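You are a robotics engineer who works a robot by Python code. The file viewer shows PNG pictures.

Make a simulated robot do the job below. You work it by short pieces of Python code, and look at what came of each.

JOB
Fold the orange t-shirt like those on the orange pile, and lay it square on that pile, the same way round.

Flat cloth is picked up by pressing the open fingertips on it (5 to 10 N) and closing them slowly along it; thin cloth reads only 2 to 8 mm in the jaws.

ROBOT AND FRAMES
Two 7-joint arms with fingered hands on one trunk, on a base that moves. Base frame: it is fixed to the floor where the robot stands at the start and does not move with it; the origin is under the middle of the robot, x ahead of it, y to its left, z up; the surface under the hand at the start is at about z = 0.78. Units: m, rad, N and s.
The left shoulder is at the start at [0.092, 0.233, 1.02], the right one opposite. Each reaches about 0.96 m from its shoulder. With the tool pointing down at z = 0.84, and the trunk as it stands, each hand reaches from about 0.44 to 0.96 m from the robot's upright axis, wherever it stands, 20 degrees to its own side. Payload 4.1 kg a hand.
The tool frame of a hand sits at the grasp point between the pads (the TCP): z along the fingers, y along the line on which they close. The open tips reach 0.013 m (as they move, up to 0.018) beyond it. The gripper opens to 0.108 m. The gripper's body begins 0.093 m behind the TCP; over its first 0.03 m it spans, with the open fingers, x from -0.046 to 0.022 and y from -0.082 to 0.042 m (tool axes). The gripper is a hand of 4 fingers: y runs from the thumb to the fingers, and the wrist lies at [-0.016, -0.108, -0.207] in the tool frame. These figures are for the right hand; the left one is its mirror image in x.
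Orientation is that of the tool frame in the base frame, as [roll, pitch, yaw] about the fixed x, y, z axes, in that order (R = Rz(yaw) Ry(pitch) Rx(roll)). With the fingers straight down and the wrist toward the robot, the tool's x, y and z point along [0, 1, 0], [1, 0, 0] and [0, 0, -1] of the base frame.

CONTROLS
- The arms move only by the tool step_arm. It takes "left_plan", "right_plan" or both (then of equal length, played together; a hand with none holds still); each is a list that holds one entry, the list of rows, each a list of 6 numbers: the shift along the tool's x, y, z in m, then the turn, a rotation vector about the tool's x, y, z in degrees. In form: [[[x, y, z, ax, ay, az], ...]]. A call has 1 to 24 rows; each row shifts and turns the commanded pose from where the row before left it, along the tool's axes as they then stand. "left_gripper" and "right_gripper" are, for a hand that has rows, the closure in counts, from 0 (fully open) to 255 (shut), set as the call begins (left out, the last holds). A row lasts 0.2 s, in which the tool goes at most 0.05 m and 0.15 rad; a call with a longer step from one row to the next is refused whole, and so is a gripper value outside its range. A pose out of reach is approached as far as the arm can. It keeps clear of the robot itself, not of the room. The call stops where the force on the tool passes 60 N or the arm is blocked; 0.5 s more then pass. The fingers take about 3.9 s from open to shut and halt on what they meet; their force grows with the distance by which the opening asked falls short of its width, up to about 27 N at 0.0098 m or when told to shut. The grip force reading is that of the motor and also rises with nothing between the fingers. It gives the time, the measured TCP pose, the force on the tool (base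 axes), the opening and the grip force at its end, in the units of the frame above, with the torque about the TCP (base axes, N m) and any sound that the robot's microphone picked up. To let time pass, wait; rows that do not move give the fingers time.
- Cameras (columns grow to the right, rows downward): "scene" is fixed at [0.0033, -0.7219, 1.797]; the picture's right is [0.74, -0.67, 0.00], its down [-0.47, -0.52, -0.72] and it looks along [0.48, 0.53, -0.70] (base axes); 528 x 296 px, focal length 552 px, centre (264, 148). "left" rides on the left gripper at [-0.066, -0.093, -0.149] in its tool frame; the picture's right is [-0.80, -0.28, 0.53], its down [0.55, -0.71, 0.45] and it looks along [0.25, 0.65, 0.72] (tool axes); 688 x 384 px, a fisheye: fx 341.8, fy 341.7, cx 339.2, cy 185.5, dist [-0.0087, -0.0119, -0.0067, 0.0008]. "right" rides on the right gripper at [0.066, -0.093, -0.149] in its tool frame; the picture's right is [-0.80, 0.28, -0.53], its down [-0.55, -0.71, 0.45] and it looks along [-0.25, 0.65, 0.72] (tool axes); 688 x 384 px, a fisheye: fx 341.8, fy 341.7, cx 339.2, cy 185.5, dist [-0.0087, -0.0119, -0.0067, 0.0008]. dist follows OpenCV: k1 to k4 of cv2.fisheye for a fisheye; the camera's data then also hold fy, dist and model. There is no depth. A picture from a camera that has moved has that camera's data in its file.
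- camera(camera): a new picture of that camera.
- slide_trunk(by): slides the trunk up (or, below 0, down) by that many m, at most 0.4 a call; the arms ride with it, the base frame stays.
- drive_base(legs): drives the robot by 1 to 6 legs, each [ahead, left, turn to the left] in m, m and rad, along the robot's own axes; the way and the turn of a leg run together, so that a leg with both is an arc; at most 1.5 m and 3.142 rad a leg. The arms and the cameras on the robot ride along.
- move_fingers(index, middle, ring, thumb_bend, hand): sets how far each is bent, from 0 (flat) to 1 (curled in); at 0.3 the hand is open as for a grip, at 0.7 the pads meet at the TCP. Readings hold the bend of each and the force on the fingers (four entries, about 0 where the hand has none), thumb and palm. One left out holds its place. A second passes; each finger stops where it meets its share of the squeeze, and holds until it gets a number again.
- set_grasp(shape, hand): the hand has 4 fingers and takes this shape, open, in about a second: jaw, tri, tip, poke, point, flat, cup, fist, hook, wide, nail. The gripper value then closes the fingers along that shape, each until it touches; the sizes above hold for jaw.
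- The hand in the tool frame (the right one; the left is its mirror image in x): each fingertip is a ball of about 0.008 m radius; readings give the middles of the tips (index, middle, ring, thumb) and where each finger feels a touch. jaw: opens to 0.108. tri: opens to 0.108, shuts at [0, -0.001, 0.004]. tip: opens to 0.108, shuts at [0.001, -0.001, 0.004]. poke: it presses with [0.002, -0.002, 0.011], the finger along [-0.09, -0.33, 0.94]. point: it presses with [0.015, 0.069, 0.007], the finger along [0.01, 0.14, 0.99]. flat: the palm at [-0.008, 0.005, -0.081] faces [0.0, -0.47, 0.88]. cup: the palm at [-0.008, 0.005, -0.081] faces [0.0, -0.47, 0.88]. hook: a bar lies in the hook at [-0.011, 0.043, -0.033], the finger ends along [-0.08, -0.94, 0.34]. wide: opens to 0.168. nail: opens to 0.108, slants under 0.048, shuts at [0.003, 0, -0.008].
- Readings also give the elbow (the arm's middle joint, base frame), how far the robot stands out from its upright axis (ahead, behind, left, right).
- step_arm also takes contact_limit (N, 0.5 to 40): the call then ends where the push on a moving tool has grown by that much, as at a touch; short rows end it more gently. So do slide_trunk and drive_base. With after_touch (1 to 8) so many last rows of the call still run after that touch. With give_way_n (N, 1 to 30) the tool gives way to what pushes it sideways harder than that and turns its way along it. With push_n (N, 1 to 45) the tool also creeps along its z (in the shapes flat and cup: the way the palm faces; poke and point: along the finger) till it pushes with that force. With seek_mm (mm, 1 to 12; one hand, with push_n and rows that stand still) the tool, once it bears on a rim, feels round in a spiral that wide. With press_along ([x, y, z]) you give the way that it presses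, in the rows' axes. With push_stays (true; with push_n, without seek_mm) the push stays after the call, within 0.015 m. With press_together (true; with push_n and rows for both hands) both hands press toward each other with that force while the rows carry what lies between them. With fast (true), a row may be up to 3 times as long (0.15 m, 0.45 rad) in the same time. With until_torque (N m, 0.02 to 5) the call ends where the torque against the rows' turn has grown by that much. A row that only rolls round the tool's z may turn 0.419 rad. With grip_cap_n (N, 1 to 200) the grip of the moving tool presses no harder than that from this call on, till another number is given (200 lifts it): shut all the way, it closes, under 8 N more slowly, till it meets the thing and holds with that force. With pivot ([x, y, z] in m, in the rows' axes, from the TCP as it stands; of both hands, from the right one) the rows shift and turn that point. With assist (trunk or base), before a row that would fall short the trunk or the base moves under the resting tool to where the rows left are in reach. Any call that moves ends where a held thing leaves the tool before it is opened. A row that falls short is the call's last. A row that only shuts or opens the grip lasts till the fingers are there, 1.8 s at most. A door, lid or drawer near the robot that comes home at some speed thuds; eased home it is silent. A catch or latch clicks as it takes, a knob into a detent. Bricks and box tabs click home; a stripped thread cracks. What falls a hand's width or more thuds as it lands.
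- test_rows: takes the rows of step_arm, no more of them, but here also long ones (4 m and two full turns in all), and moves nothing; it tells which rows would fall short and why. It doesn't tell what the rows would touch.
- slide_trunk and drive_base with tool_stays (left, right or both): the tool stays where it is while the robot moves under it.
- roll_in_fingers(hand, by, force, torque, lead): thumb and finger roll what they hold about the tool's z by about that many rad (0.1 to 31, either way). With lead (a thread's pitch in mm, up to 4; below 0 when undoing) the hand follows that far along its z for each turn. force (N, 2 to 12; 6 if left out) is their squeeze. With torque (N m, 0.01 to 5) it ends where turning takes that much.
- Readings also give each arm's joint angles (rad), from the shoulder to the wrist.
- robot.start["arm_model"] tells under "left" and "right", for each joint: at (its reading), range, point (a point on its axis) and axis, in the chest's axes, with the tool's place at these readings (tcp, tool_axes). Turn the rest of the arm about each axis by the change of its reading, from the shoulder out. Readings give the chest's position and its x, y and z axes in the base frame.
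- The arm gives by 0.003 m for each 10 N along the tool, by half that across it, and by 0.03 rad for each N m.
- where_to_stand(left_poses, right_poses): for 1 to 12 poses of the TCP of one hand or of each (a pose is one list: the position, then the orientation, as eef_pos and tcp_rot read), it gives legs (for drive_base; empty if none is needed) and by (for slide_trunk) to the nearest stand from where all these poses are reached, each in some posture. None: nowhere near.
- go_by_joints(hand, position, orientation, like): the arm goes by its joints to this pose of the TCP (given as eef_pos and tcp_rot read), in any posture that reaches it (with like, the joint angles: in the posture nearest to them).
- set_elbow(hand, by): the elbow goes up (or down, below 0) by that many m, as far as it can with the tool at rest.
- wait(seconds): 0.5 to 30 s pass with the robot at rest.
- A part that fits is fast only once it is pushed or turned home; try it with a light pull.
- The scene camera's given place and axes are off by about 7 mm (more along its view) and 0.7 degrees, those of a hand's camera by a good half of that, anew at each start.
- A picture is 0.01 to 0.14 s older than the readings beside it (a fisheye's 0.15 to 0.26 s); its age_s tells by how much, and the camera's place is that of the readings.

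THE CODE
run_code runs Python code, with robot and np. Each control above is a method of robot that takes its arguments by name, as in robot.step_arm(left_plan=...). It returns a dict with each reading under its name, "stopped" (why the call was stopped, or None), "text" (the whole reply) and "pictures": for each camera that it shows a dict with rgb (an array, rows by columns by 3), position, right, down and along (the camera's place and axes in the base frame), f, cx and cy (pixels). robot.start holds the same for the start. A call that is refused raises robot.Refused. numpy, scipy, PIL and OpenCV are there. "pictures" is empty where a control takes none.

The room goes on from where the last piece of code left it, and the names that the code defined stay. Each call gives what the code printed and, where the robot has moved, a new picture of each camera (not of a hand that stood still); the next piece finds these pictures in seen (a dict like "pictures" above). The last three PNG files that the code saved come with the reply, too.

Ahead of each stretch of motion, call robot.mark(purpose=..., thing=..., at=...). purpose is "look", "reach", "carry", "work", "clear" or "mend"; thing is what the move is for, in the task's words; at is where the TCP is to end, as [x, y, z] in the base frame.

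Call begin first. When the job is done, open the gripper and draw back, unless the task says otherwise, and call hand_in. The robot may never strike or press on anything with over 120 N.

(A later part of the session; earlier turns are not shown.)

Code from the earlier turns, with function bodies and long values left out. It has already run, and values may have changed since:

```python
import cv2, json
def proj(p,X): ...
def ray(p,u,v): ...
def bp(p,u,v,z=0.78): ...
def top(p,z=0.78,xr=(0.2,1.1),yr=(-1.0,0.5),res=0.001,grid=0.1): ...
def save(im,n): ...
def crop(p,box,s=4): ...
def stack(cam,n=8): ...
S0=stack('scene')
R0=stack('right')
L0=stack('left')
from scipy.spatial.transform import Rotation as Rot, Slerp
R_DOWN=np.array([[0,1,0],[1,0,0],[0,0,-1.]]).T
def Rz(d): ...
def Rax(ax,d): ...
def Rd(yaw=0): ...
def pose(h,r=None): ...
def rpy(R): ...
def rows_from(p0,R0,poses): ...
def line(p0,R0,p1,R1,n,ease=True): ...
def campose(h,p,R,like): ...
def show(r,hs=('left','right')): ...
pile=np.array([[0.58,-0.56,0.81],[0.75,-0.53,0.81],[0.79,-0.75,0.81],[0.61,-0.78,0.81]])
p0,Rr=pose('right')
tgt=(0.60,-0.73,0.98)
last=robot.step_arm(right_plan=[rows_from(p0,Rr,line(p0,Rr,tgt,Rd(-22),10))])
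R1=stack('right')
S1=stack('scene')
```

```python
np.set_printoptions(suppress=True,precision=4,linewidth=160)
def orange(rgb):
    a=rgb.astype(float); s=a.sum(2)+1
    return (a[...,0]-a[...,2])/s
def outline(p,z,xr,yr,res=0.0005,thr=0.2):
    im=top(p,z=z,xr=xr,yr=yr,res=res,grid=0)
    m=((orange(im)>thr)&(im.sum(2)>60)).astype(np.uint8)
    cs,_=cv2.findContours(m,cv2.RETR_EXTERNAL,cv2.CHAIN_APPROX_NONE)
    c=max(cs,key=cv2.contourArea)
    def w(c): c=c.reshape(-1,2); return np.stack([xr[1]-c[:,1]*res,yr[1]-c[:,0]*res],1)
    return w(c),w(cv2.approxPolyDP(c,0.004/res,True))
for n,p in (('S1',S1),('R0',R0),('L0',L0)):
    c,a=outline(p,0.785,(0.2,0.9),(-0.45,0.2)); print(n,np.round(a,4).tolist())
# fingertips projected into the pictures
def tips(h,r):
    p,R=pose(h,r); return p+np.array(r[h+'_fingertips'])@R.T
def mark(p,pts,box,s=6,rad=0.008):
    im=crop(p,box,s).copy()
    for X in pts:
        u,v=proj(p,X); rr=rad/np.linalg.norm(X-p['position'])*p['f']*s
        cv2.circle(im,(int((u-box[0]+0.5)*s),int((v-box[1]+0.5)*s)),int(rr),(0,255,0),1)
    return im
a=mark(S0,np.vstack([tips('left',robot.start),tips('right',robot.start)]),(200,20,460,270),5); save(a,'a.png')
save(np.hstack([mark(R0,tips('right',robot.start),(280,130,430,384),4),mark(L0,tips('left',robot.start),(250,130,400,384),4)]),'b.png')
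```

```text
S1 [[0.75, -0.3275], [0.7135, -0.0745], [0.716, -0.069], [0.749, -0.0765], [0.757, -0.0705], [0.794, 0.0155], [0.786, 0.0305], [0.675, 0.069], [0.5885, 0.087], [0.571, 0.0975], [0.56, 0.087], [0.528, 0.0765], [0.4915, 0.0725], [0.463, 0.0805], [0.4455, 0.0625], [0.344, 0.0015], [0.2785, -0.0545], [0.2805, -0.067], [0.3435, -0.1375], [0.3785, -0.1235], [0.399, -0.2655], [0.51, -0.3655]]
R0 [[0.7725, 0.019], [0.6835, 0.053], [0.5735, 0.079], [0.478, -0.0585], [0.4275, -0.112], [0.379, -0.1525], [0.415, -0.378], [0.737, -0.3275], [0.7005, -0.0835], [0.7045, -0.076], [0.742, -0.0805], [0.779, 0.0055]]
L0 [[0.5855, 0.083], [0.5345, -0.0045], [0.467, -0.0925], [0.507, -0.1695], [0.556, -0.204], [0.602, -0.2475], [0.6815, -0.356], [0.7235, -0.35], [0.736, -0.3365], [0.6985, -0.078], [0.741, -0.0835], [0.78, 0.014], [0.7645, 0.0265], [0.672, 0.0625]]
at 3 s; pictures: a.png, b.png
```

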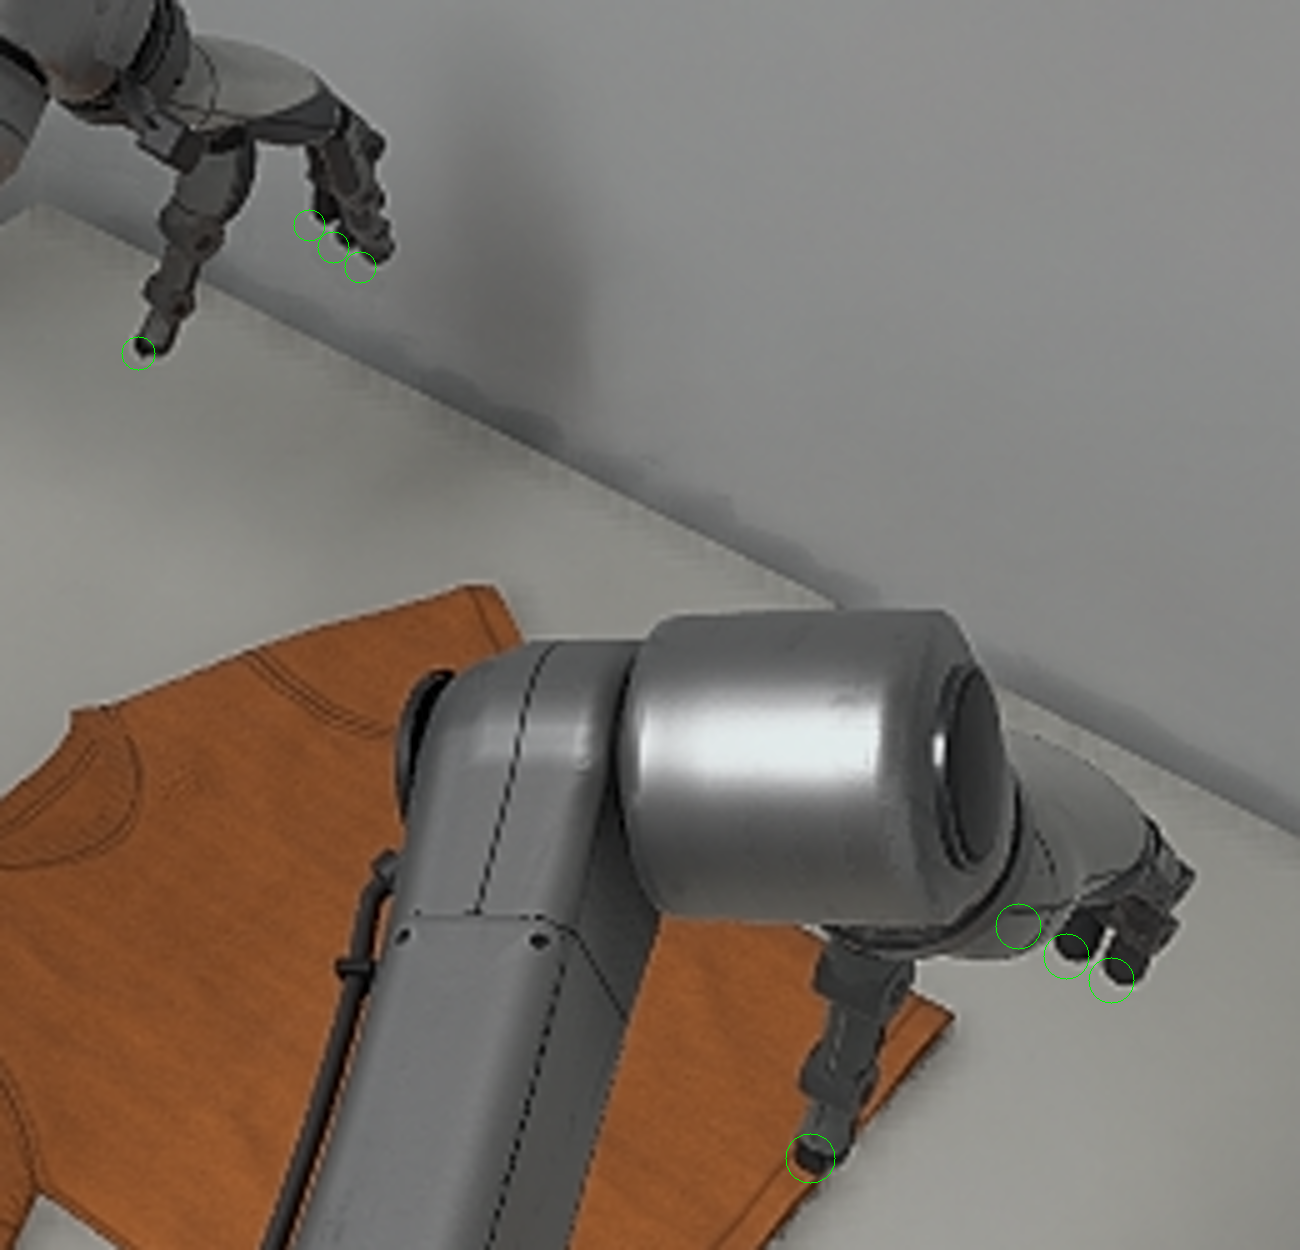

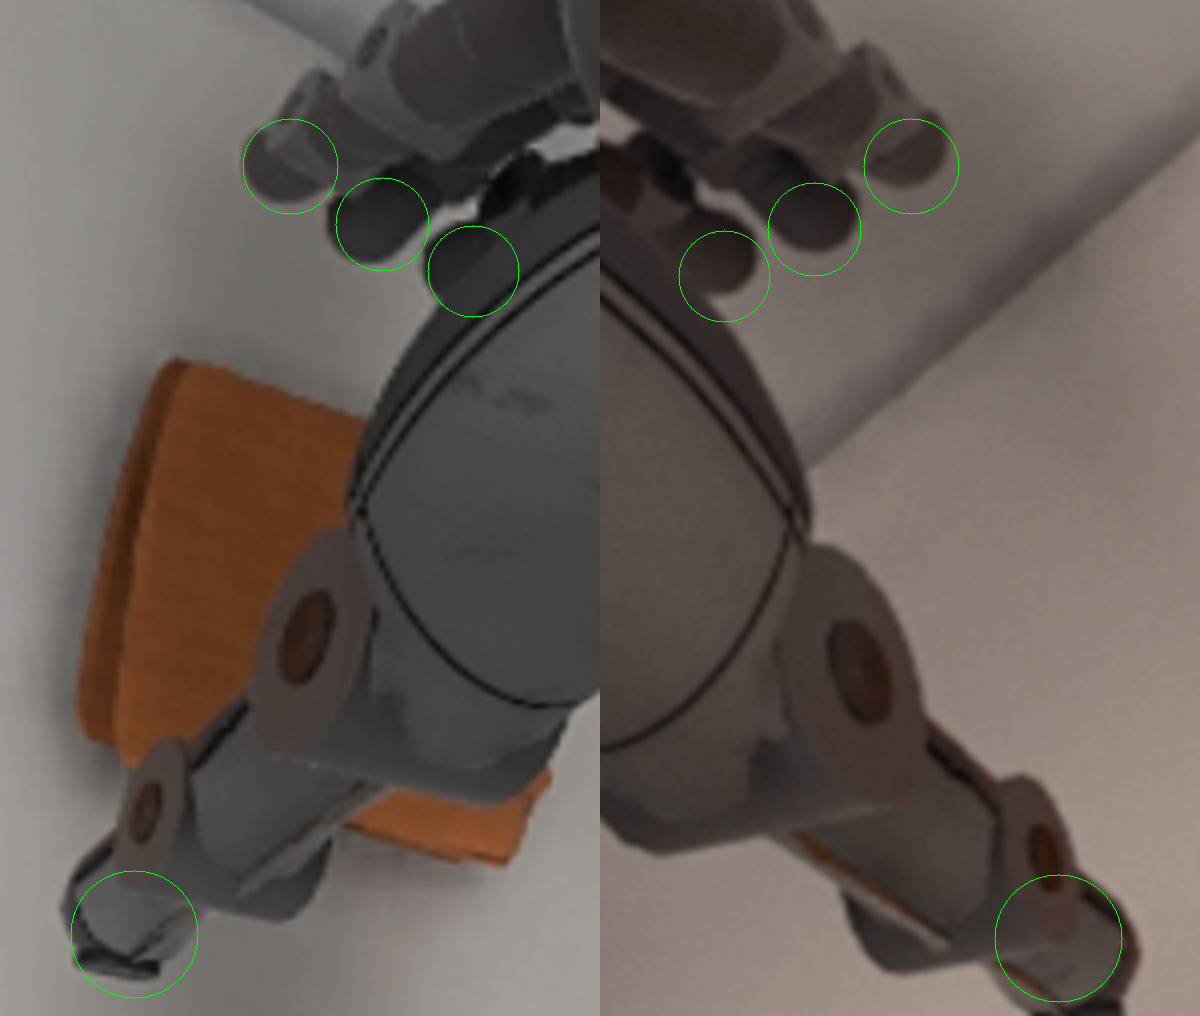

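```python
from scipy.optimize import least_squares
def tri(obs):
    A=np.zeros((3,3)); b=np.zeros(3)
    for p,(u,v) in obs:
        d=ray(p,u,v); M=np.eye(3)-np.outer(d,d); A+=M; b+=M@np.array(p['position'])
    X=np.linalg.solve(A,b); return X,[np.round(proj(p,X)-uv,1) for p,uv in obs]
for o in [((407.0,345.3),(272.0,312.0)),((417.5,323.7),(284.2,270.7)),((327.8,220.3),(95,142))]:
    print(tri([(R0,o[0]),(R1,o[1])]))
# camera corrections: translation + rotation in camera axes
def adj(p,c):
    q=dict(p); B=np.stack([p['right'],p['down'],p['along']],1)
    q['position']=np.array(p['position'])+B@c[:3]
    B2=B@Rot.from_rotvec(c[3:6]).as_matrix()
    q['right'],q['down'],q['along']=B2[:,0],B2[:,1],B2[:,2]; return q
from scipy.spatial import cKDTree
def edgepix(p,box,thr=0.2,excl=None):
    s=4; im=cv2.resize(p['rgb'],None,fx=s,fy=s,interpolation=cv2.INTER_CUBIC)
    m=((orange(im)>thr)&(im.astype(int).sum(2)>60)).astype(np.uint8)
    cs,_=cv2.findContours(m,cv2.RETR_EXTERNAL,cv2.CHAIN_APPROX_NONE)
    c=max(cs,key=cv2.contourArea).reshape(-1,2); c=(c+0.5)/s-0.5
    k=(c[:,0]>box[0])&(c[:,0]<box[2])&(c[:,1]>box[1])&(c[:,1]<box[3]); return c[k]
def bpn(p,uv,z):
    uv=np.asarray(uv,float)
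    if p['rgb'].shape[1]==688:
        a=(uv[:,0]-p['cx'])/p['f']; b=(uv[:,1]-p['cy'])/p['fy']; td=np.hypot(a,b); k=p['dist']; th=td
        for i in range(10): th=td/(1+k[0]*th**2+k[1]*th**4+k[2]*th**6+k[3]*th**8)
        s=np.sin(th)/np.maximum(td,1e-9); d=np.stack([a*s,b*s,np.cos(th)],1)
    else: d=np.stack([(uv[:,0]-p['cx'])/p['f'],(uv[:,1]-p['cy'])/p['f'],np.ones(len(uv))],1)
    D=d@np.stack([p['right'],p['down'],p['along']]); o=np.array(p['position'])
    return o+D*((z-o[2])/D[:,2])[:,None]
eS=edgepix(S1,(0,0,528,293)); eR=edgepix(R0,(4,0,300,380)); eL=edgepix(L0,(400,0,680,378))
eR=eR[eR[:,1]<(250+eR[:,0]*0+200)]
tl=tips('left',robot.start); tr=tips('right',robot.start)
sc=lambda x,y:(200+x/5-0.5,20+y/5-0.5)
tipobsS=[(tl[0],sc(376,250)),(tl[1],sc(348,235)),(tl[3],sc(150,345)),(tr[1],sc(1076,940)),(tr[2],sc(1122,964)),(tr[3],sc(818,1152))]
print(np.round([proj(S0,X)-uv for X,uv in tipobsS],1))
def res(x):
    s,r,l=adj(S1,x[:6]),adj(R0,x[6:12]),adj(L0,x[12:18]); z=x[18]
    a=bpn(s,eS,z)[:,:2]; T=cKDTree(a); out=[]
    for p,e in ((r,eR[::15]),(l,eL[::15])):
        b=bpn(p,e,z)[:,:2]; d,_=T.query(b); w=(b[:,0]>0.53)|(b[:,1]>-0.24)
        out.append(np.minimum(d,0.03)*w/0.004)
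    for X,uv in tipobsS: out.append((proj(s,X)-uv)/1.2)
    out+= [x[:3]/0.006,x[3:6]/0.009,x[6:9]/0.0025,x[9:12]/0.005,x[12:15]/0.0025,x[15:18]/0.005,[(z-0.785)/0.01]]
    return np.concatenate(out)
x0=np.zeros(19); x0[18]=0.785
sol=least_squares(res,x0,loss='soft_l1',x_scale=0.005,diff_step=None); x=sol.x
print(x, sol.cost, 0.5*np.sum(res(x0)**2))
CAL={'scene':x[:6],'right':x[6:12],'left':x[12:18]}
for n,p in (('scene',S1),('right',R0),('left',L0)):
    c,a=outline(adj(p,CAL[n]),x[18],(0.2,0.9),(-0.45,0.2)); print(n,np.round(a,4).tolist())
```

```text
(array([ 0.5966, -0.761 ,  0.8019]), [array([0.1, 1. ]), array([-0.7, -1.6])])
(array([ 0.6435, -0.7736,  0.8029]), [array([0. , 1.1]), array([-0.6, -1.8])])
(array([ 0.7359, -0.5411,  0.801 ]), [array([-0.1,  0.1]), array([ 0. , -0.2])])
[[-3.   3.5]
 [-2.9  2.5]
 [-2.2  1.7]
 [-1.9  3.2]
 [-2.   3.3]
 [-1.4  1.3]]
[ 0.0055 -0.0006  0.0009 -0.0045 -0.0089  0.0048  0.0031  0.0001 -0.0069  0.0014 -0.0022  0.002   0.0027  0.0016  0.0135 -0.0032 -0.005   0.0019  0.7847] 113.41891239226236 1216.570746230423
scene [[0.739, -0.327], [0.7025, -0.0755], [0.705, -0.07], [0.743, -0.075], [0.782, 0.014], [0.775, 0.0285], [0.6715, 0.066], [0.58, 0.086], [0.5625, 0.0965], [0.5395, 0.0815], [0.4945, 0.0725], [0.454, 0.0805], [0.4375, 0.063], [0.3365, 0.0025], [0.271, -0.0535], [0.2735, -0.067], [0.337, -0.138], [0.371, -0.124], [0.391, -0.265], [0.5015, -0.365]]
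right [[0.775, 0.0275], [0.6905, 0.06], [0.5735, 0.089], [0.4765, -0.051], [0.427, -0.104], [0.375, -0.148], [0.4115, -0.377], [0.7385, -0.326], [0.702, -0.0745], [0.7055, -0.07], [0.744, -0.0745], [0.782, 0.0135]]
left [[0.592, 0.085], [0.5435, 0.001], [0.4775, -0.0855], [0.5165, -0.16], [0.5665, -0.195], [0.6055, -0.2315], [0.6855, -0.339], [0.7255, -0.333], [0.738, -0.3205], [0.7015, -0.0715], [0.7425, -0.0765], [0.7805, 0.0185], [0.765, 0.0305], [0.6975, 0.0575]]
at 3 s; pictures: none, as the robot has not moved
```

```python
def cal(p,n): return adj(p,CAL[n])
c,a=outline(R1,0.802,(0.5,0.85),(-0.82,-0.5),res=0.0004)
rect=cv2.minAreaRect((c*1000).astype(np.float32)); print(rect); print(np.round(a,4).tolist())
PILE_OUT=c
O=np.array([0.575,-0.352]); TH=8.6
ev=np.array([np.cos(np.radians(TH)),np.sin(np.radians(TH)),0]); eu=np.array([-ev[1],ev[0],0]); ez=np.array([0,0,1.])
def W(v,u,z): return np.array([O[0],O[1],0])+v*ev+u*eu+z*ez
def VU(X): d=np.asarray(X)[...,:2]-O; return np.stack([d@ev[:2],d@eu[:2]],-1)
SH,a=outline(cal(S1,'scene'),0.785,(0.2,0.9),(-0.45,0.2)); print(np.round(VU(a),3).tolist())
AM=robot.start['arm_model']
def fk(h,q,full=False):
    m=AM[h]; R=np.eye(3); t=np.zeros(3); pts=[];axs=[]
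    for i in range(7):
        a=np.array(m['axis'][i]); a/=np.linalg.norm(a); p=np.array(m['point'][i])
        pts.append(R@p+t); axs.append(R@a)
        Ri=Rot.from_rotvec(a*(q[i]-m['at'][i])).as_matrix()
        t=R@(p-Ri@p)+t; R=R@Ri
    T=np.array(m['tool_axes']).T; X=R@np.array(m['tcp'])+t
    return (X,R@T,np.array(pts),np.array(axs)) if full else (X,R@T)
cp=np.array(last['chest position']); cR=np.array(last['chest axes']).T
X,R=fk('right',last['right_joint angles']); print(cp+cR@X,last['right_eef_pos'],cp,last['trunk travel left (down, up)'])
def ik(h,q,p,R,chest,it=25,gain=0.05):
    cp,cR=chest; p=cR.T@(p-cp); R=cR.T@R; rg=np.array(AM[h]['range']); mid=rg.mean(1); hw=(rg[:,1]-rg[:,0])/2; q=np.array(q,float)
    for i in range(it):
        X,Rc,pts,axs=fk(h,q,True)
        e=np.r_[p-X,0.3*Rot.from_matrix(R@Rc.T).as_rotvec()]
        J=np.vstack([np.cross(axs,X-pts).T,0.3*axs.T])
        Ji=J.T@np.linalg.inv(J@J.T+1e-4*np.eye(6))
        s=(q-mid)/hw; g=-gain*s**5*6/hw*(i<it-5)
        dq=Ji@e+(np.eye(7)-Ji@J)@g; dq*=min(1,0.3/max(1e-9,abs(dq).max()))
        q=np.clip(q+dq,rg[:,0]+0.02,rg[:,1]-0.02)
    return q,np.linalg.norm(e),np.min(np.minimum(q-rg[:,0],rg[:,1]-q)),cp+cR@pts[3]
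def Rt(tilt=0,yaw=0):
    # tilt>0: wrist leans toward the thumb side
    return Rd(TH+yaw)@Rax([1,0,0],-tilt)
print(Rt(30)[:,2])
seqL=[(W(.225,.33,.795),Rt()),(W(.09,.33,.88),Rt(18)),(W(-.03,.33,.81),Rt(35)),(W(-.225,.33,.795),Rt()),(W(-.09,.33,.88),Rt(-15)),(W(.03,.33,.81),Rt(-30)),(W(.055,.40,.80),Rt(0,-90))]
seqR=[(W(.135,.025,.795),Rt()),(W(.09,.025,.83),Rt(18)),(W(.05,.025,.81),Rt(35)),(W(-.135,.025,.795),Rt()),(W(-.09,.025,.83),Rt(-15)),(W(-.05,.025,.81),Rt(-30)),(W(-.055,.03,.80),Rt(0,90))]
f=lambda s:[[float(x) for x in p]+rpy(R) for p,R in s]
print(robot.where_to_stand(left_poses=f(seqL[:6]),right_poses=f(seqR[:6]))['text'])
for bx,by,dz in [(0,0,0),(0,0,0.15),(-0.1,-0.2,0),(-0.1,-0.2,0.12),(-0.15,-0.25,0.05),(-0.05,-0.25,0.2),(-0.15,-0.25,0.15)]:
    ch=(np.array([bx,by,0.998+dz]),Rz(TH if bx else 0)); print(bx,by,dz)
    for h,s in (('left',seqL),('right',seqR)):
        q=robot.start[h+'_joint angles']; o=[]
        for p,R in s:
            q,e,m,el=ik(h,q,p,R,ch,it=50); o.append('%.3f/%.2f'%(e,m))
        print('  ',h,o)
```

```text
((672.0511474609375, -655.0239868164062), (187.7450714111328, 223.86514282226562), 9.644407272338867)
[[0.7752, -0.7284], [0.776, -0.7064], [0.7612, -0.6356], [0.734, -0.5412], [0.6972, -0.54], [0.5788, -0.5596], [0.564, -0.5712], [0.596, -0.7608], [0.6276, -0.7652], [0.6424, -0.7736], [0.6832, -0.7536], [0.7408, -0.7548]]
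[[0.165, -0.0], [0.167, 0.253], [0.171, 0.259], [0.208, 0.249], [0.259, 0.331], [0.254, 0.346], [0.15, 0.402], [0.069, 0.432], [0.054, 0.445], [0.012, 0.432], [-0.028, 0.433], [-0.056, 0.445], [-0.074, 0.43], [-0.183, 0.386], [-0.257, 0.34], [-0.256, 0.327], [-0.204, 0.247], [-0.168, 0.257], [-0.169, 0.113], [-0.075, -0.002]]
[ 0.5957 -0.7273  0.9854] [0.5986, -0.7295, 0.9821] [ 0.0038 -0.0017  0.9979] [-0.505, 0.435]
[ 0.4944  0.0748 -0.866 ]
legs: []
by: 0.0
0 0 0
   left ['0.000/0.65', '0.000/0.35', '0.000/0.08', '0.070/0.02', '0.000/0.18', '0.000/0.64', '0.000/0.47']
   right ['0.075/0.02', '0.000/0.06', '0.005/0.02', '0.000/0.02', '0.052/0.02', '0.049/0.02', '0.000/0.06']
0 0 0.15
   left ['0.000/0.74', '0.000/0.27', '0.000/0.40', '0.000/0.11', '0.100/0.02', '0.000/0.09', '0.000/0.58']
   right ['0.257/0.02', '0.165/0.02', '0.243/0.02', '0.050/0.02', '0.000/0.04', '0.156/0.02', '0.138/0.02']
-0.1 -0.2 0
   left ['0.000/0.85', '0.000/0.61', '0.000/0.26', '0.134/0.02', '0.000/0.32', '0.000/0.68', '0.000/0.76']
   right ['0.228/0.02', '0.124/0.02', '0.133/0.02', '0.000/0.04', '0.016/0.02', '0.102/0.02', '0.085/0.02']
-0.1 -0.2 0.12
   left ['0.000/0.74', '0.000/0.69', '0.000/0.49', '0.025/0.02', '0.000/0.32', '0.000/0.72', '0.000/0.86']
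   right ['0.322/0.02', '0.246/0.02', '0.299/0.02', '0.110/0.02', '0.091/0.02', '0.182/0.02', '0.202/0.02']
-0.15 -0.25 0.05
   left ['0.017/0.09', '0.601/0.02', '1.579/0.02', '1.043/0.02', '0.558/0.02', '0.720/0.02', '0.000/0.69']
   right ['0.356/0.02', '0.264/0.02', '0.279/0.02', '0.093/0.02', '0.118/0.02', '0.219/0.02', '0.214/0.02']
-0.05 -0.25 0.2
   left ['0.000/0.88', '0.000/0.62', '0.000/0.54', '0.000/0.07', '0.000/0.22', '0.000/0.71', '0.000/0.94']
   right ['0.392/0.02', '0.351/0.02', '0.460/0.02', '0.270/0.02', '0.201/0.02', '0.256/0.02', '0.261/0.02']
-0.15 -0.25 0.15
   left ['0.044/0.17', '0.246/0.02', '0.196/0.02', '0.190/0.02', '0.000/0.55', '0.000/0.30', '0.612/0.02']
   right ['0.432/0.02', '0.360/0.02', '0.409/0.02', '0.209/0.02', '0.198/0.02', '0.286/0.02', '0.305/0.02']
at 3 s; pictures: scene
```

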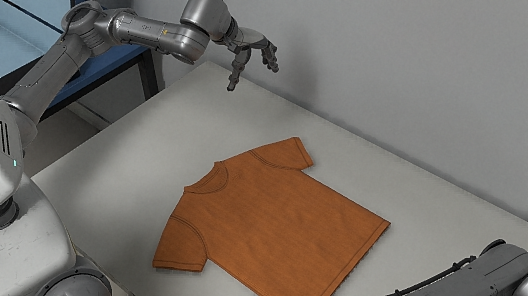

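```python
import time
def _rot(a,t):
    K=np.array([[0,-a[2],a[1]],[a[2],0,-a[0]],[-a[1],a[0],0]]); return np.eye(3)+np.sin(t)*K+(1-np.cos(t))*K@K
AX={h:[np.array(a)/np.linalg.norm(a) for a in AM[h]['axis']] for h in AM}; PT={h:np.array(AM[h]['point']) for h in AM}
def fk(h,q,full=False):
    m=AM[h]; R=np.eye(3); t=np.zeros(3); pts=[];axs=[]
    for i in range(7):
        a=AX[h][i]; p=PT[h][i]; pts.append(R@p+t); axs.append(R@a); Ri=_rot(a,q[i]-m['at'][i]); t=R@(p-Ri@p)+t; R=R@Ri
    T=np.array(m['tool_axes']).T; X=R@np.array(m['tcp'])+t
    return (X,R@T,np.array(pts),np.array(axs)) if full else (X,R@T)
def ik(h,q,p,R,chest,it=30,gain=0.03):
    cp,cR=chest; p=cR.T@(p-cp); R=cR.T@R; rg=np.array(AM[h]['range']); mid=rg.mean(1); hw=(rg[:,1]-rg[:,0])/2; q=np.array(q,float)
    for i in range(it):
        X,Rc,pts,axs=fk(h,q,True); E=R@Rc.T
        e=np.r_[p-X,0.3*cv2.Rodrigues(E)[0].ravel()]
        J=np.vstack([np.cross(axs,X-pts).T,0.3*axs.T]); w=np.ones(7); s=(q-mid)/hw; g=-gain*s**5*6/hw*(i<it-5)
        for k in range(3):
            Jw=J*w; Ji=Jw.T@np.linalg.inv(Jw@Jw.T+3e-4*np.eye(6)); dq=w*(Ji@e+(np.eye(7)-Ji@Jw)@g)
            dq*=min(1,0.25/max(1e-9,abs(dq).max())); b=(q+dq<rg[:,0]+0.02)|(q+dq>rg[:,1]-0.02)
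            if not (b&(w>0)).any(): break
            w[b]=0
        q=np.clip(q+dq,rg[:,0]+0.02,rg[:,1]-0.02)
    return q,np.linalg.norm(e),np.min(np.minimum(q-rg[:,0],rg[:,1]-q)),cp+cR@pts[3]
rng=np.random.default_rng(0)
ch=(np.array([-0.05,-0.2,1.10]),Rz(TH)); t0=time.time()
for h,s in (('right',seqR),('left',seqL)):
    rg=np.array(AM[h]['range']); S=[]
    for k in range(25):
        q,e,m,el=ik(h,rng.uniform(rg[:,0],rg[:,1]),*s[0],ch,it=60)
        if e<0.002: S.append((m,q,el))
    for m,q,el in sorted(S,key=lambda a:-a[0]): print(h,round(m,2),np.round(q,2),np.round(el,2))
print(time.time()-t0)
```

```text
right 0.85 [ 1.4   0.96 -1.56  1.41 -2.01  0.82 -2.15] [ 0.42 -0.58  1.13]
right 0.75 [ 0.89  0.82 -0.95  1.72  0.65 -1.25  1.04] [ 0.38 -0.6   0.97]
right 0.75 [ 1.23  0.95 -1.26  1.42 -2.12  0.96 -2.25] [ 0.41 -0.6   1.08]
right 0.7 [ 1.48  0.98 -1.87  1.75  0.78 -0.78  1.57] [ 0.41 -0.59  1.15]
right 0.62 [ 0.77  0.67 -0.69  1.69  0.53 -1.39  0.85] [ 0.36 -0.56  0.91]
right 0.55 [ 0.96  0.85 -0.79  1.44 -2.31  1.18 -2.44] [ 0.39 -0.6   1.  ]
right 0.55 [ 0.96  0.85 -0.79  1.44 -2.31  1.19 -2.44] [ 0.39 -0.6   1.  ]
right 0.48 [ 0.67  0.4  -0.37  1.65  0.32 -1.53  0.56] [ 0.34 -0.49  0.85]
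right 0.09 [ 1.84 -0.31  2.3   1.4  -1.11 -0.83 -1.01] [ 0.36 -0.16  1.13]
right 0.08 [ 1.84 -0.32  2.29  1.4  -1.1  -0.83 -1.01] [ 0.35 -0.16  1.13]
right 0.07 [ 1.82 -0.33  2.25  1.4  -1.09 -0.85 -0.99] [ 0.35 -0.15  1.12]
right 0.06 [ 0.88 -0.34  0.95  1.68  2.74  1.48  2.47] [ 0.3  -0.24  0.87]
right 0.03 [ 1.81 -0.37  2.42  1.74  2.39  0.9   1.68] [ 0.34 -0.14  1.11]
right 0.02 [ 1.81 -0.38  2.41  1.74  2.39  0.91  1.69] [ 0.34 -0.14  1.11]
left 0.82 [ 1.48  0.57 -1.74  1.28  1.01 -0.84  1.37] [0.36 0.18 1.11]
left 0.76 [ 1.52  0.57 -1.81  1.28  1.03 -0.81  1.4 ] [0.36 0.18 1.12]
left 0.75 [ 1.52  0.57 -1.81  1.28  1.03 -0.8   1.41] [0.36 0.18 1.12]
left 0.71 [ 1.58  0.52 -1.84  0.86 -1.63  0.71 -2.29] [0.37 0.15 1.13]
left 0.71 [ 1.54  0.56 -1.85  1.28  1.05 -0.78  1.42] [0.36 0.17 1.12]
left 0.65 [ 1.57  0.56 -1.91  1.28  1.08 -0.74  1.45] [0.37 0.17 1.13]
left 0.64 [ 1.37  0.53 -1.3   0.88 -2.06  0.94 -2.37] [0.36 0.18 1.07]
left 0.58 [ 0.97  0.18 -0.51  1.12  0.26 -1.33  0.66] [0.32 0.1  0.91]
left 0.04 [ 1.11 -0.36  1.    1.21  2.52  1.2   2.76] [ 0.32 -0.08  0.93]
left 0.04 [ 1.12 -0.36  1.    1.21  2.51  1.2   2.76] [ 0.32 -0.08  0.93]
left 0.02 [ 1.78 -0.38  2.35  1.28  2.02  0.67  2.23] [ 0.34 -0.13  1.1 ]
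0.7413642406463623
at 3 s; pictures: none, as the robot has not moved
```

```python
QG={'left':np.array([1.5,0.7,-1.3,1.6,1.0,-1.2,1.3]),'right':np.array([1.3,1.0,-1.4,1.75,0.85,-1.0,1.3])}
def sweep(h,s,ch,q=None,n=4):
    q=QG[h] if q is None else q; o=[]
    q,e,m,el=ik(h,q,*s[0],ch,it=40); o.append((e,m,q,el))
    for a,b in zip(s[:-1],s[1:]):
        for p,R in line(*a,*b,n,ease=False): q,e,m,el=ik(h,q,p,R,ch,it=12)
        o.append((e,m,q,el))
    return o
out=[]
for bx in (0,-0.05,-0.1,-0.15):
  for by in (0,-0.1,-0.2,-0.3):
    for dz in (0,0.1,0.2):
        ch=(np.array([bx,by,0.998+dz]),Rz(TH if by else 0))
        o=sweep('left',seqL[:6],ch)+sweep('right',seqR[:6],ch)
        out.append((max(a[0] for a in o),min(a[1] for a in o),bx,by,dz,[round(a[1],2) for a in o],round(min(o[0][2][3],o[6][2][3]),2)))
for r in sorted(out,key=lambda r:r[0]*10-r[1])[:16]: print(np.round(r[:5],3),[float(x) for x in r[5]],r[6])
```

```text
[ 0.     0.159 -0.1   -0.2    0.2  ] [0.55, 0.8, 0.64, 0.16, 0.3, 0.6, 1.13, 0.82, 0.82, 0.25, 0.38, 0.69] 0.59
[ 0.    0.09 -0.1  -0.3   0.2 ] [0.54, 0.78, 0.64, 0.09, 0.37, 0.68, 0.98, 0.9, 0.89, 0.32, 0.46, 0.62] 0.58
[ 0.     0.082 -0.05  -0.2    0.2  ] [0.84, 0.62, 0.54, 0.08, 0.11, 0.5, 0.92, 0.65, 0.68, 0.13, 0.23, 0.53] 1.07
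[ 0.004  0.093 -0.1   -0.1    0.2  ] [0.33, 0.66, 0.52, 0.09, 0.09, 0.52, 1.09, 0.81, 0.83, 0.25, 0.37, 0.69] 0.36
[ 0.     0.043 -0.1    0.     0.   ] [0.74, 0.46, 0.05, 0.04, 0.45, 0.67, 1.06, 0.69, 0.59, 0.13, 0.4, 0.61] 0.98
[ 0.    0.04 -0.1  -0.1   0.1 ] [0.59, 0.61, 0.29, 0.04, 0.4, 0.7, 0.94, 0.63, 0.59, 0.07, 0.26, 0.59] 0.76
[ 0.     0.027 -0.05  -0.3    0.2  ] [0.98, 0.61, 0.52, 0.03, 0.11, 0.45, 1.0, 0.74, 0.74, 0.21, 0.32, 0.57] 1.07
[ 0.     0.023 -0.05   0.     0.1  ] [0.8, 0.36, 0.02, 0.04, 0.29, 0.77, 0.9, 0.62, 0.61, 0.1, 0.26, 0.58] 1.22
[ 0.014  0.021 -0.1    0.     0.2  ] [0.48, 0.55, 0.27, 0.06, 0.02, 0.21, 1.11, 0.96, 0.98, 0.39, 0.52, 0.85] 0.54
[ 0.021  0.055 -0.15  -0.1    0.   ] [0.48, 0.79, 0.38, 0.05, 0.59, 0.62, 1.09, 0.71, 0.58, 0.11, 0.4, 0.6] 0.52
[ 0.02   0.038 -0.15  -0.2    0.1  ] [0.44, 0.78, 0.54, 0.04, 0.49, 0.68, 1.13, 0.83, 0.74, 0.2, 0.43, 0.66] 0.48
[ 0.02   0.021 -0.05  -0.1    0.2  ] [0.65, 0.57, 0.36, 0.09, 0.02, 0.11, 0.89, 0.65, 0.69, 0.15, 0.22, 0.51] 0.96
[ 0.022  0.034 -0.15  -0.3    0.1  ] [0.48, 0.83, 0.53, 0.03, 0.31, 0.53, 0.99, 0.92, 0.81, 0.27, 0.51, 0.62] 0.51
[ 0.022  0.026 -0.05   0.     0.   ] [0.73, 0.38, 0.04, 0.03, 0.31, 0.64, 0.83, 0.52, 0.44, 0.07, 0.26, 0.39] 1.31
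[ 0.027  0.039 -0.15  -0.2    0.   ] [0.39, 0.78, 0.38, 0.04, 0.44, 0.55, 1.01, 0.73, 0.58, 0.1, 0.4, 0.59] 0.42
[0.025 0.022 0.    0.    0.1  ] [0.73, 0.26, 0.02, 0.06, 0.16, 0.66, 0.71, 0.47, 0.48, 0.03, 0.11, 0.39] 1.47
at 3 s; pictures: none, as the robot has not moved
```

```python
out=[]
for bx in (-0.07,-0.1,-0.12):
  for by in (-0.18,-0.24):
    for dz in (0.18,0.24,0.3):
      for hd in (0,TH):
        ch=(np.array([bx,by,0.998+dz]),Rz(hd))
        o=sweep('left',seqL[:6],ch)+sweep('right',seqR[:6],ch)
        out.append((max(a[0] for a in o),min(a[1] for a in o),bx,by,dz,hd,[round(a[1],2) for a in o],round(min(o[0][2][3],o[6][2][3]),2)))
for r in sorted(out,key=lambda r:r[0]*10-r[1])[:14]: print(np.round(r[:6],3),[float(x) for x in r[6]],r[7])
ch=(np.array([-0.09,-0.22,1.21]),Rz(TH))
for h,s in (('left',seqL),('right',seqR)):
    for e,m,q,el in sweep(h,s,ch): print(h,round(e,3),round(m,2),np.round(q,2),np.round(el,2))
```

```text
[ 0.     0.351 -0.1   -0.18   0.3    0.   ] [0.45, 0.85, 0.71, 0.37, 0.35, 0.64, 0.82, 0.99, 0.91, 0.57, 0.67, 0.76] 0.49
[ 0.     0.334 -0.07  -0.24   0.3    8.6  ] [0.34, 0.88, 0.85, 0.33, 0.44, 0.69, 1.01, 0.99, 1.05, 0.45, 0.51, 0.68] 0.37
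[ 0.     0.317 -0.1   -0.24   0.3    0.   ] [0.51, 0.86, 0.83, 0.32, 0.42, 0.7, 0.7, 0.89, 0.85, 0.61, 0.7, 0.71] 0.54
[ 0.     0.278 -0.07  -0.24   0.3    0.   ] [0.84, 0.76, 0.79, 0.28, 0.34, 0.66, 0.79, 0.93, 0.89, 0.54, 0.62, 0.68] 0.87
[ 0.     0.273 -0.07  -0.18   0.3    0.   ] [0.81, 0.78, 0.68, 0.33, 0.27, 0.57, 0.9, 1.04, 0.96, 0.5, 0.58, 0.73] 0.85
[ 0.002  0.277 -0.07  -0.18   0.3    8.6  ] [0.32, 0.85, 0.79, 0.4, 0.28, 0.59, 1.12, 0.96, 1.04, 0.43, 0.47, 0.75] 0.35
[ 0.     0.237 -0.12  -0.18   0.24   0.   ] [0.58, 0.81, 0.64, 0.24, 0.3, 0.61, 0.87, 1.05, 1.0, 0.47, 0.62, 0.73] 0.61
[ 0.     0.208 -0.1   -0.18   0.24   0.   ] [0.81, 0.75, 0.61, 0.21, 0.24, 0.57, 0.93, 1.03, 1.03, 0.42, 0.55, 0.71] 0.84
[ 0.     0.191 -0.07  -0.18   0.24   8.6  ] [0.66, 0.76, 0.63, 0.24, 0.19, 0.55, 1.07, 0.8, 0.84, 0.27, 0.35, 0.66] 0.77
[ 0.004  0.217 -0.1   -0.24   0.24   8.6  ] [0.33, 0.85, 0.75, 0.22, 0.43, 0.68, 1.05, 0.93, 0.95, 0.36, 0.47, 0.67] 0.36
[ 0.    0.18 -0.12 -0.24  0.24  0.  ] [0.61, 0.79, 0.71, 0.18, 0.38, 0.66, 0.75, 0.95, 0.92, 0.5, 0.66, 0.69] 0.65
[ 0.    0.17 -0.07 -0.24  0.24  8.6 ] [0.76, 0.75, 0.68, 0.17, 0.33, 0.61, 1.1, 0.83, 0.86, 0.29, 0.38, 0.65] 0.8
[ 0.     0.148 -0.1   -0.24   0.24   0.   ] [0.83, 0.73, 0.66, 0.15, 0.32, 0.64, 0.81, 0.98, 0.95, 0.45, 0.59, 0.67] 0.86
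[ 0.     0.138 -0.07  -0.18   0.24   0.   ] [0.94, 0.65, 0.55, 0.17, 0.14, 0.5, 1.0, 0.92, 0.95, 0.35, 0.46, 0.69] 1.06
left 0.0 0.66 [ 1.22  0.29 -1.44  0.69  0.92 -0.74  0.98] [0.32 0.08 1.09]
left 0.0 0.77 [ 1.01  0.71 -1.37  1.74  0.16 -1.18  1.59] [0.24 0.25 1.08]
left 0.0 0.66 [ 0.64  0.68 -1.41  1.85 -0.56 -1.32  1.78] [0.14 0.25 0.97]
left 0.0 0.15 [ 0.43  0.66 -1.3   2.36 -0.07 -1.73  1.46] [0.08 0.25 0.93]
left 0.0 0.31 [ 0.85  0.7  -1.03  2.13  0.73 -1.69  1.38] [0.21 0.25 1.04]
left 0.0 0.61 [ 1.09  0.54 -1.19  1.4   1.11 -1.4   1.04] [0.28 0.19 1.08]
left 0.0 0.88 [ 0.99  0.69 -1.    1.23  1.76 -1.12 -1.07] [0.24 0.24 1.08]
right 0.0 1.13 [ 1.07  0.75 -1.43  1.39  0.66 -0.85  1.26] [ 0.37 -0.57  1.1 ]
right 0.0 0.82 [ 0.84  0.86 -1.3   1.69  0.06 -0.95  1.56] [ 0.32 -0.63  1.06]
right 0.0 0.83 [ 0.56  0.81 -1.17  1.68 -0.55 -0.94  1.77] [ 0.25 -0.65  0.99]
right 0.0 0.26 [ 0.54  0.99 -1.22  2.26  0.17 -1.33  1.47] [ 0.23 -0.7   1.03]
right 0.0 0.38 [ 0.8   0.99 -1.17  2.14  0.73 -1.36  1.33] [ 0.3  -0.68  1.08]
right 0.0 0.67 [ 0.98  0.89 -1.24  1.81  1.12 -1.34  1.13] [ 0.34 -0.63  1.11]
right 0.0 0.77 [ 0.91  1.   -1.16  1.74  1.76 -0.89 -0.88] [ 0.32 -0.67  1.11]
at 3 s; pictures: none, as the robot has not moved
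```

```python
robot.mark(purpose='reach',thing='orange t-shirt, far sleeve and far hem corner',at=W(.135,.025,.90).tolist())
last=robot.drive_base(legs=[[-0.08,-0.22,0.0]],tool_stays='both')
show(last); print(last['text'])
def chest(r=None):
    r=r or last; return np.array(r['chest position']),np.array(r['chest axes']).T
ch=chest()
pR=W(.135,.025,.92)
q1,e,m,el=ik('right',QG['right'],pR,Rt(),ch,it=60); print(q1,e,m,el)
q0=np.array(last['right_joint angles'])
for t in np.linspace(0,1,9):
    X,R,pts,_=fk('right',q0+(q1-q0)*t,True); print(np.round(ch[0]+ch[1]@X,3),np.round(R[:,2],2),np.round(ch[0]+ch[1]@pts[3],2))
```

```text
t 8.7 stopped None
left [0.6721, 0.0703, 1.0113] [-179.9   -0.1   90.1] F [-1.0, -0.8, -0.1] open 0.1078 gf 0.0 ff [0.0, 0.0, 0.0, 0.0, 0.0, 0.1] q [1.466, 1.096, -0.948, 1.62, 1.25, -1.464, 0.824] elb [0.299, 0.262, 1.081]
right [0.5995, -0.7275, 0.9818] [179.9   0.   68.2] F [-0.3, -0.7, -1.0] open 0.1079 gf 0.0 ff [0.1, 0.1, 0.0, 0.1, 0.0, 0.1] q [-0.642, 2.555, 0.4, 1.581, 1.916, -0.674, 0.873] elb [0.152, -0.679, 1.263]
time_s: 8.7
left_eef_pos: [0.6721, 0.0703, 1.0113]
left_tcp_rot: [-3.14, -0.002, 1.573]
left_wrist_force: [-1.0, -0.8, -0.1]
left_torque: [0.08, -0.21, 0.2]
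left_opening: 0.1078
left_gripper_force: 0.0
left_shape: jaw
left_bend: [0.3, 0.3, 0.3, 0.3]
left_finger forces: [0.0, 0.0, 0.0, 0.0, 0.0, 0.1]
left_fingertips: [[-0.0094, 0.0614, 0.0043], [0.0106, 0.0618, 0.0036], [0.028, 0.0619, 0.0002], [0.0076, -0.0613, 0.0016]]
left_joint angles: [1.466, 1.096, -0.948, 1.62, 1.25, -1.464, 0.824]
left_elbow: [0.299, 0.262, 1.081]
right_eef_pos: [0.5995, -0.7275, 0.9818]
right_tcp_rot: [3.14, 0.0, 1.19]
right_wrist_force: [-0.3, -0.7, -1.0]
right_torque: [0.29, -0.16, 0.01]
right_opening: 0.1079
right_gripper_force: 0.0
right_shape: jaw
right_bend: [0.3, 0.3, 0.3, 0.3]
right_finger forces: [0.1, 0.1, 0.0, 0.1, 0.0, 0.1]
right_fingertips: [[0.0087, 0.0615, 0.0046], [-0.0101, 0.0619, 0.0034], [-0.0274, 0.0616, -0.0004], [-0.007, -0.0613, 0.0022]]
right_joint angles: [-0.642, 2.555, 0.4, 1.581, 1.916, -0.674, 0.873]
right_elbow: [0.152, -0.679, 1.263]
trunk travel left (down, up): [-0.505, 0.435]
robot x, y, heading: [-0.0777, -0.2197, 0.0]
stands out: [0.83, 0.29, 0.56, 0.57]
chest position: [-0.0747, -0.2197, 0.9978]
chest axes: [[1.0, 0.0002, -0.0044], [-0.0002, 1.0, 0.0004], [0.0044, -0.0004, 1.0]]
[ 1.6397  0.7894 -1.3654  1.5287  1.2256 -1.1766  1.0356] 2.3662783988124706e-14 0.830538029747415 [ 0.3648 -0.5876  1.0947]
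[ 0.596 -0.726  0.986] [ 0.01 -0.   -1.  ] [ 0.15 -0.68  1.26]
[ 0.536 -0.848  1.035] [ 0.13  0.03 -0.99] [ 0.08 -0.74  1.25]
[ 0.49  -0.921  1.009] [ 0.2   0.13 -0.97] [ 0.03 -0.79  1.19]
[ 0.489 -0.931  0.938] [ 0.22  0.27 -0.94] [ 0.03 -0.82  1.12]
[ 0.536 -0.875  0.866] [ 0.17  0.4  -0.9 ] [ 0.07 -0.83  1.05]
[ 0.607 -0.761  0.826] [ 0.07  0.46 -0.88] [ 0.15 -0.81  1.  ]
[ 0.671 -0.612  0.828] [-0.04  0.42 -0.91] [ 0.24 -0.76  1.  ]
[ 0.705 -0.453  0.864] [-0.08  0.26 -0.96] [ 0.32 -0.69  1.03]
[ 0.705 -0.307  0.92 ] [ 0. -0. -1.] [ 0.36 -0.59  1.09]
at 9 s; pictures: scene
```

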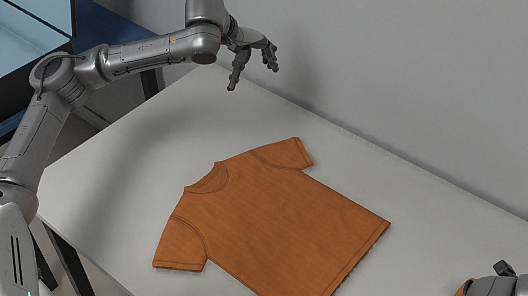

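```python
def selfmotion(h,q,ch,sgn,n=200,step=0.05):
    q=np.array(q,float); p,R=fk(h,q); rg=np.array(AM[h]['range']); prev=None; o=[]
    for i in range(n):
        X,Rc,pts,axs=fk(h,q,True); J=np.vstack([np.cross(axs,X-pts).T,0.3*axs.T])
        v=np.linalg.svd(J)[2][-1]
        if prev is None: v=v*np.sign(v[0])*sgn
        elif v@prev<0: v=-v
        prev=v; e=np.r_[p-X,0.3*cv2.Rodrigues(R@Rc.T)[0].ravel()]
        q=q+step*v+np.linalg.pinv(J)@e
        m=np.min(np.minimum(q-rg[:,0],rg[:,1]-q)); o.append((q.copy(),ch[0]+ch[1]@pts[3],m))
        if m<-0.05: break
    return o
for s in (1,-1):
    o=selfmotion('right',last['right_joint angles'],ch,s)
    for q,el,m in o[::8]+[o[-1]]: print(s,np.round(q,2),np.round(el,2),round(m,2))
```

```text
1 [-0.63  2.57  0.37  1.58  1.94 -0.66  0.86] [ 0.15 -0.68  1.26] -0.01
1 [-0.61  2.63  0.3   1.57  2.04 -0.6   0.82] [ 0.16 -0.66  1.27] -0.06
-1 [-0.65  2.54  0.43  1.58  1.89 -0.69  0.88] [ 0.15 -0.68  1.26] 0.03
-1 [-0.79  2.42  0.69  1.58  1.71 -0.84  0.94] [ 0.15 -0.71  1.23] 0.15
-1 [-0.98  2.34  0.98  1.58  1.58 -0.97  0.95] [ 0.15 -0.74  1.2 ] 0.17
-1 [-1.19  2.3   1.28  1.57  1.49 -1.07  0.94] [ 0.15 -0.75  1.17] -0.04
-1 [-1.22  2.3   1.32  1.57  1.47 -1.09  0.94] [ 0.15 -0.76  1.17] -0.07
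at 9 s; pictures: none, as the robot has not moved
```

```python
p0,Rr=pose('right')
for tg in (W(.135,.025,.92),W(.135,.025,1.0),W(.135,.025,.80)):
    print(robot.test_rows(right_plan=[rows_from(p0,Rr,line(p0,Rr,tg,Rt(),14))])['text'])
    q=np.array(last['right_joint angles'])
    for p,R in line(p0,Rr,tg,Rt(),14): q,e,m,el=ik('right',q,p,R,ch,it=12)
    print(np.round(q,2),e,m,el)
    o=selfmotion('right',q,ch,1)
    for q,el,m in o[:90:10]+[o[-1]]: print(np.round(q,2),np.round(el,2),round(m,2))
```

```text
right hand would fall short: row 7, 8, 9, 10, 11, 12, 13, 14 (row 7: joint 1, 2 at its end (1 is at the shoulder); short by 0.031 m and 0.035 rad; another posture of the arm reaches the last pose; with assist the robot looks for a place from which the rows are in reach)
right fingertips at the last pose, as now bent (base frame): [[0.764, -0.29, 0.916], [0.768, -0.308, 0.916], [0.771, -0.326, 0.92], [0.646, -0.324, 0.917]]
[-1.11  2.55  1.17  1.95  1.19 -0.62  1.32] 0.1588664773102305 0.020341840187217297 [ 0.2128 -0.6911  1.1931]
[-1.08  2.55  1.14  1.95  1.19 -0.6   1.33] [ 0.21 -0.69  1.19] 0.02
[-0.89  2.62  0.86  1.95  1.18 -0.44  1.44] [ 0.2  -0.67  1.23] -0.05
right hand would fall short: row 7, 8, 9, 10, 11, 12, 13, 14 (row 7: joint 1, 2 at its end (1 is at the shoulder); short by 0.03 m and 0.035 rad; another posture of the arm reaches the last pose; with assist the robot looks for a place from which the rows are in reach)
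right fingertips at the last pose, as now bent (base frame): [[0.764, -0.29, 0.996], [0.768, -0.308, 0.996], [0.77, -0.326, 1.0], [0.646, -0.324, 0.998]]
[-1.08  2.55  1.3   1.89  1.35 -0.72  1.18] 0.15094877720091024 0.0200569032104414 [ 0.2092 -0.6873  1.2025]
[-1.06  2.55  1.26  1.89  1.36 -0.7   1.18] [ 0.21 -0.69  1.2 ] 0.02
[-0.8   2.63  0.91  1.9   1.43 -0.5   1.24] [ 0.19 -0.66  1.25] -0.06
[-0.8   2.63  0.91  1.9   1.43 -0.5   1.24] [ 0.19 -0.66  1.25] -0.06
right hand would fall short: row 6, 7, 8, 9, 10, 11, 12, 13, 14 (row 6: joint 1, 2 at its end (1 is at the shoulder); short by 0.005 m and 0.0 rad; another posture of the arm reaches the last pose; with assist the robot looks for a place from which the rows are in reach)
right fingertips at the last pose, as now bent (base frame): [[0.764, -0.29, 0.796], [0.768, -0.308, 0.796], [0.771, -0.326, 0.8], [0.646, -0.324, 0.797]]
[-1.03  2.54  0.88  2.04  0.93 -0.45  1.57] 0.20201450555115696 0.021101019228750406 [ 0.2053 -0.6924  1.2011]
[-1.01  2.55  0.85  2.04  0.92 -0.44  1.59] [ 0.21 -0.69  1.2 ] 0.01
[-0.89  2.62  0.66  2.02  0.79 -0.32  1.78] [ 0.2  -0.67  1.23] -0.05
at 9 s; pictures: scene
```

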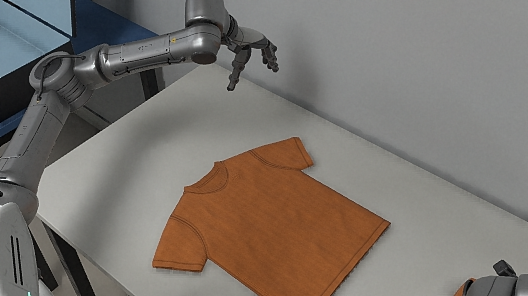

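```python
robot.mark(purpose='reach',thing='orange t-shirt, far sleeve and far hem corner',at=W(.135,.025,.95).tolist())
last=robot.slide_trunk(by=0.27,tool_stays='left'); show(last); ch=chest(); print(ch[0])
pR=W(.135,.025,.95)
q0=np.array(last['right_joint angles'])
for seed in (QG['right'],[0.8,0.8,-0.9,1.4,0.65,-1.0,1.0],[1.2,0.95,-1.4,1.2,-2.1,0.9,-2.2]):
    q1,e,m,el=ik('right',seed,pR,Rt(),ch,it=60); print(q1,e,m,el)
    for t in np.linspace(0,1,7):
        X,R,pts,_=fk('right',q0+(q1-q0)*t,True); print('  ',np.round(ch[0]+ch[1]@X,3),np.round(R[:,2],2),np.round(ch[0]+ch[1]@pts[3],2))
```

```text
t 13.1 stopped None
left [0.6718, 0.0703, 1.0106] [-179.9   -0.1   90. ] F [1.4, -0.2, -1.0] open 0.1078 gf 0.1 ff [0.0, 0.0, 0.0, 0.1, 0.0, 0.0] q [1.044, 1.035, -1.086, 1.719, 0.857, -1.112, 1.018] elb [0.279, 0.284, 1.215]
right [0.5999, -0.7274, 1.2515] [179.8   0.   68.2] F [1.1, 0.4, -1.9] open 0.1079 gf 0.1 ff [0.1, 0.0, 0.1, 0.1, 0.0, 0.1] q [-0.642, 2.553, 0.4, 1.585, 1.913, -0.672, 0.876] elb [0.152, -0.679, 1.533]
[-0.0739 -0.2195  1.268 ]
[ 1.2509  0.652  -1.404   1.4576  0.8043 -0.9845  1.1672] 3.6102805589426454e-14 1.0226527782347257 [ 0.3663 -0.5843  1.2066]
   [ 0.597 -0.725  1.255] [ 0.01 -0.   -1.  ] [ 0.15 -0.68  1.53]
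   [ 0.513 -0.905  1.274] [ 0.14  0.02 -0.99] [ 0.06 -0.76  1.49]
   [ 0.465 -0.98   1.169] [ 0.17  0.14 -0.98] [ 0.02 -0.82  1.39]
   [ 0.5   -0.928  1.024] [ 0.11  0.28 -0.95] [ 0.06 -0.84  1.28]
   [ 0.592 -0.766  0.924] [-0.01  0.35 -0.94] [ 0.16 -0.8   1.2 ]
   [ 0.675 -0.54   0.906] [-0.09  0.24 -0.96] [ 0.27 -0.71  1.17]
   [ 0.705 -0.307  0.95 ] [ 0. -0. -1.] [ 0.37 -0.58  1.21]
[ 1.0711  0.5581 -1.0786  1.4308  0.674  -1.1539  0.9674] 5.283367138169738e-14 0.8532080786177021 [ 0.3501 -0.5715  1.14  ]
   [ 0.597 -0.725  1.255] [ 0.01 -0.   -1.  ] [ 0.15 -0.68  1.53]
   [ 0.515 -0.902  1.273] [ 0.12  0.01 -0.99] [ 0.06 -0.76  1.49]
   [ 0.462 -0.983  1.172] [ 0.14  0.1  -0.99] [ 0.02 -0.82  1.38]
   [ 0.49  -0.943  1.027] [ 0.07  0.23 -0.97] [ 0.05 -0.84  1.26]
   [ 0.578 -0.791  0.92 ] [-0.03  0.29 -0.96] [ 0.14 -0.8   1.17]
   [ 0.669 -0.563  0.897] [-0.1   0.2  -0.97] [ 0.26 -0.71  1.12]
   [ 0.705 -0.307  0.95 ] [ 0. -0. -1.] [ 0.35 -0.57  1.14]
[ 1.4399  0.6481 -1.5439  1.0949 -1.9138  0.7857 -2.334 ] 4.563828836839515e-12 0.6679658529040005 [ 0.3819 -0.5624  1.2709]
   [ 0.597 -0.725  1.255] [ 0.01 -0.   -1.  ] [ 0.15 -0.68  1.53]
   [ 0.556 -0.957  1.38 ] [ 0.31 -0.62 -0.72] [ 0.06 -0.76  1.49]
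   [ 0.536 -1.056  1.367] [ 0.49 -0.86 -0.16] [ 0.02 -0.82  1.39]
   [ 0.628 -0.963  1.268] [ 0.83 -0.48  0.29] [ 0.07 -0.83  1.28]
   [ 0.729 -0.683  1.15 ] [0.85 0.44 0.27] [ 0.18 -0.79  1.21]
   [ 0.715 -0.396  1.022] [ 0.19  0.89 -0.41] [ 0.3  -0.7   1.21]
   [ 0.705 -0.307  0.95 ] [ 0. -0. -1.] [ 0.38 -0.56  1.27]
at 13 s; pictures: scene, right
```

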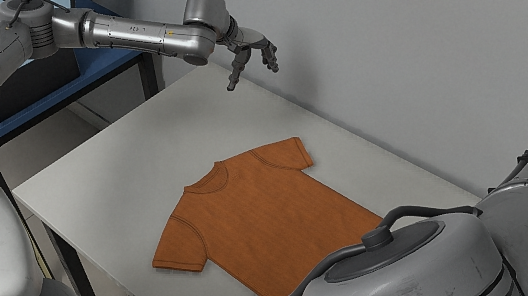

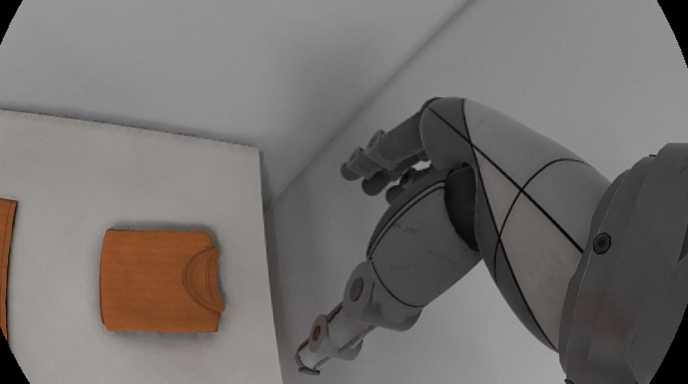

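```python
R2=stack('right'); r_R2=last
pR=W(.135,.025,.96)
q1,e,m,el=ik('right',QG['right'],pR,Rt(),ch,it=60)
robot.mark(purpose='reach',thing='orange t-shirt, far hem corner',at=pR.tolist())
try:
    last=robot.go_by_joints(hand='right',position=pR.tolist(),orientation=rpy(Rt()),like=q1.tolist()); show(last)
except robot.Refused as ex: print(ex)
```

```text
t 17.9 stopped None
left [0.6719, 0.0713, 1.0108] [-179.9    0.    90.1] F [-0.1, 0.5, 0.1] open 0.1078 gf 0.2 ff [0.0, 0.0, 0.0, 0.1, 0.0, 0.0] q [1.045, 1.038, -1.084, 1.726, 0.86, -1.115, 1.019] elb [0.278, 0.284, 1.215]
right [0.7047, -0.3077, 0.9598] [-179.9    0.    98.7] F [0.3, 0.7, -1.6] open 0.1079 gf 0.1 ff [0.0, 0.0, 0.0, 0.1, 0.0, 0.0] q [1.237, 0.663, -1.347, 1.491, 0.798, -1.033, 1.143] elb [0.362, -0.59, 1.203]
at 18 s; pictures: scene, right
```

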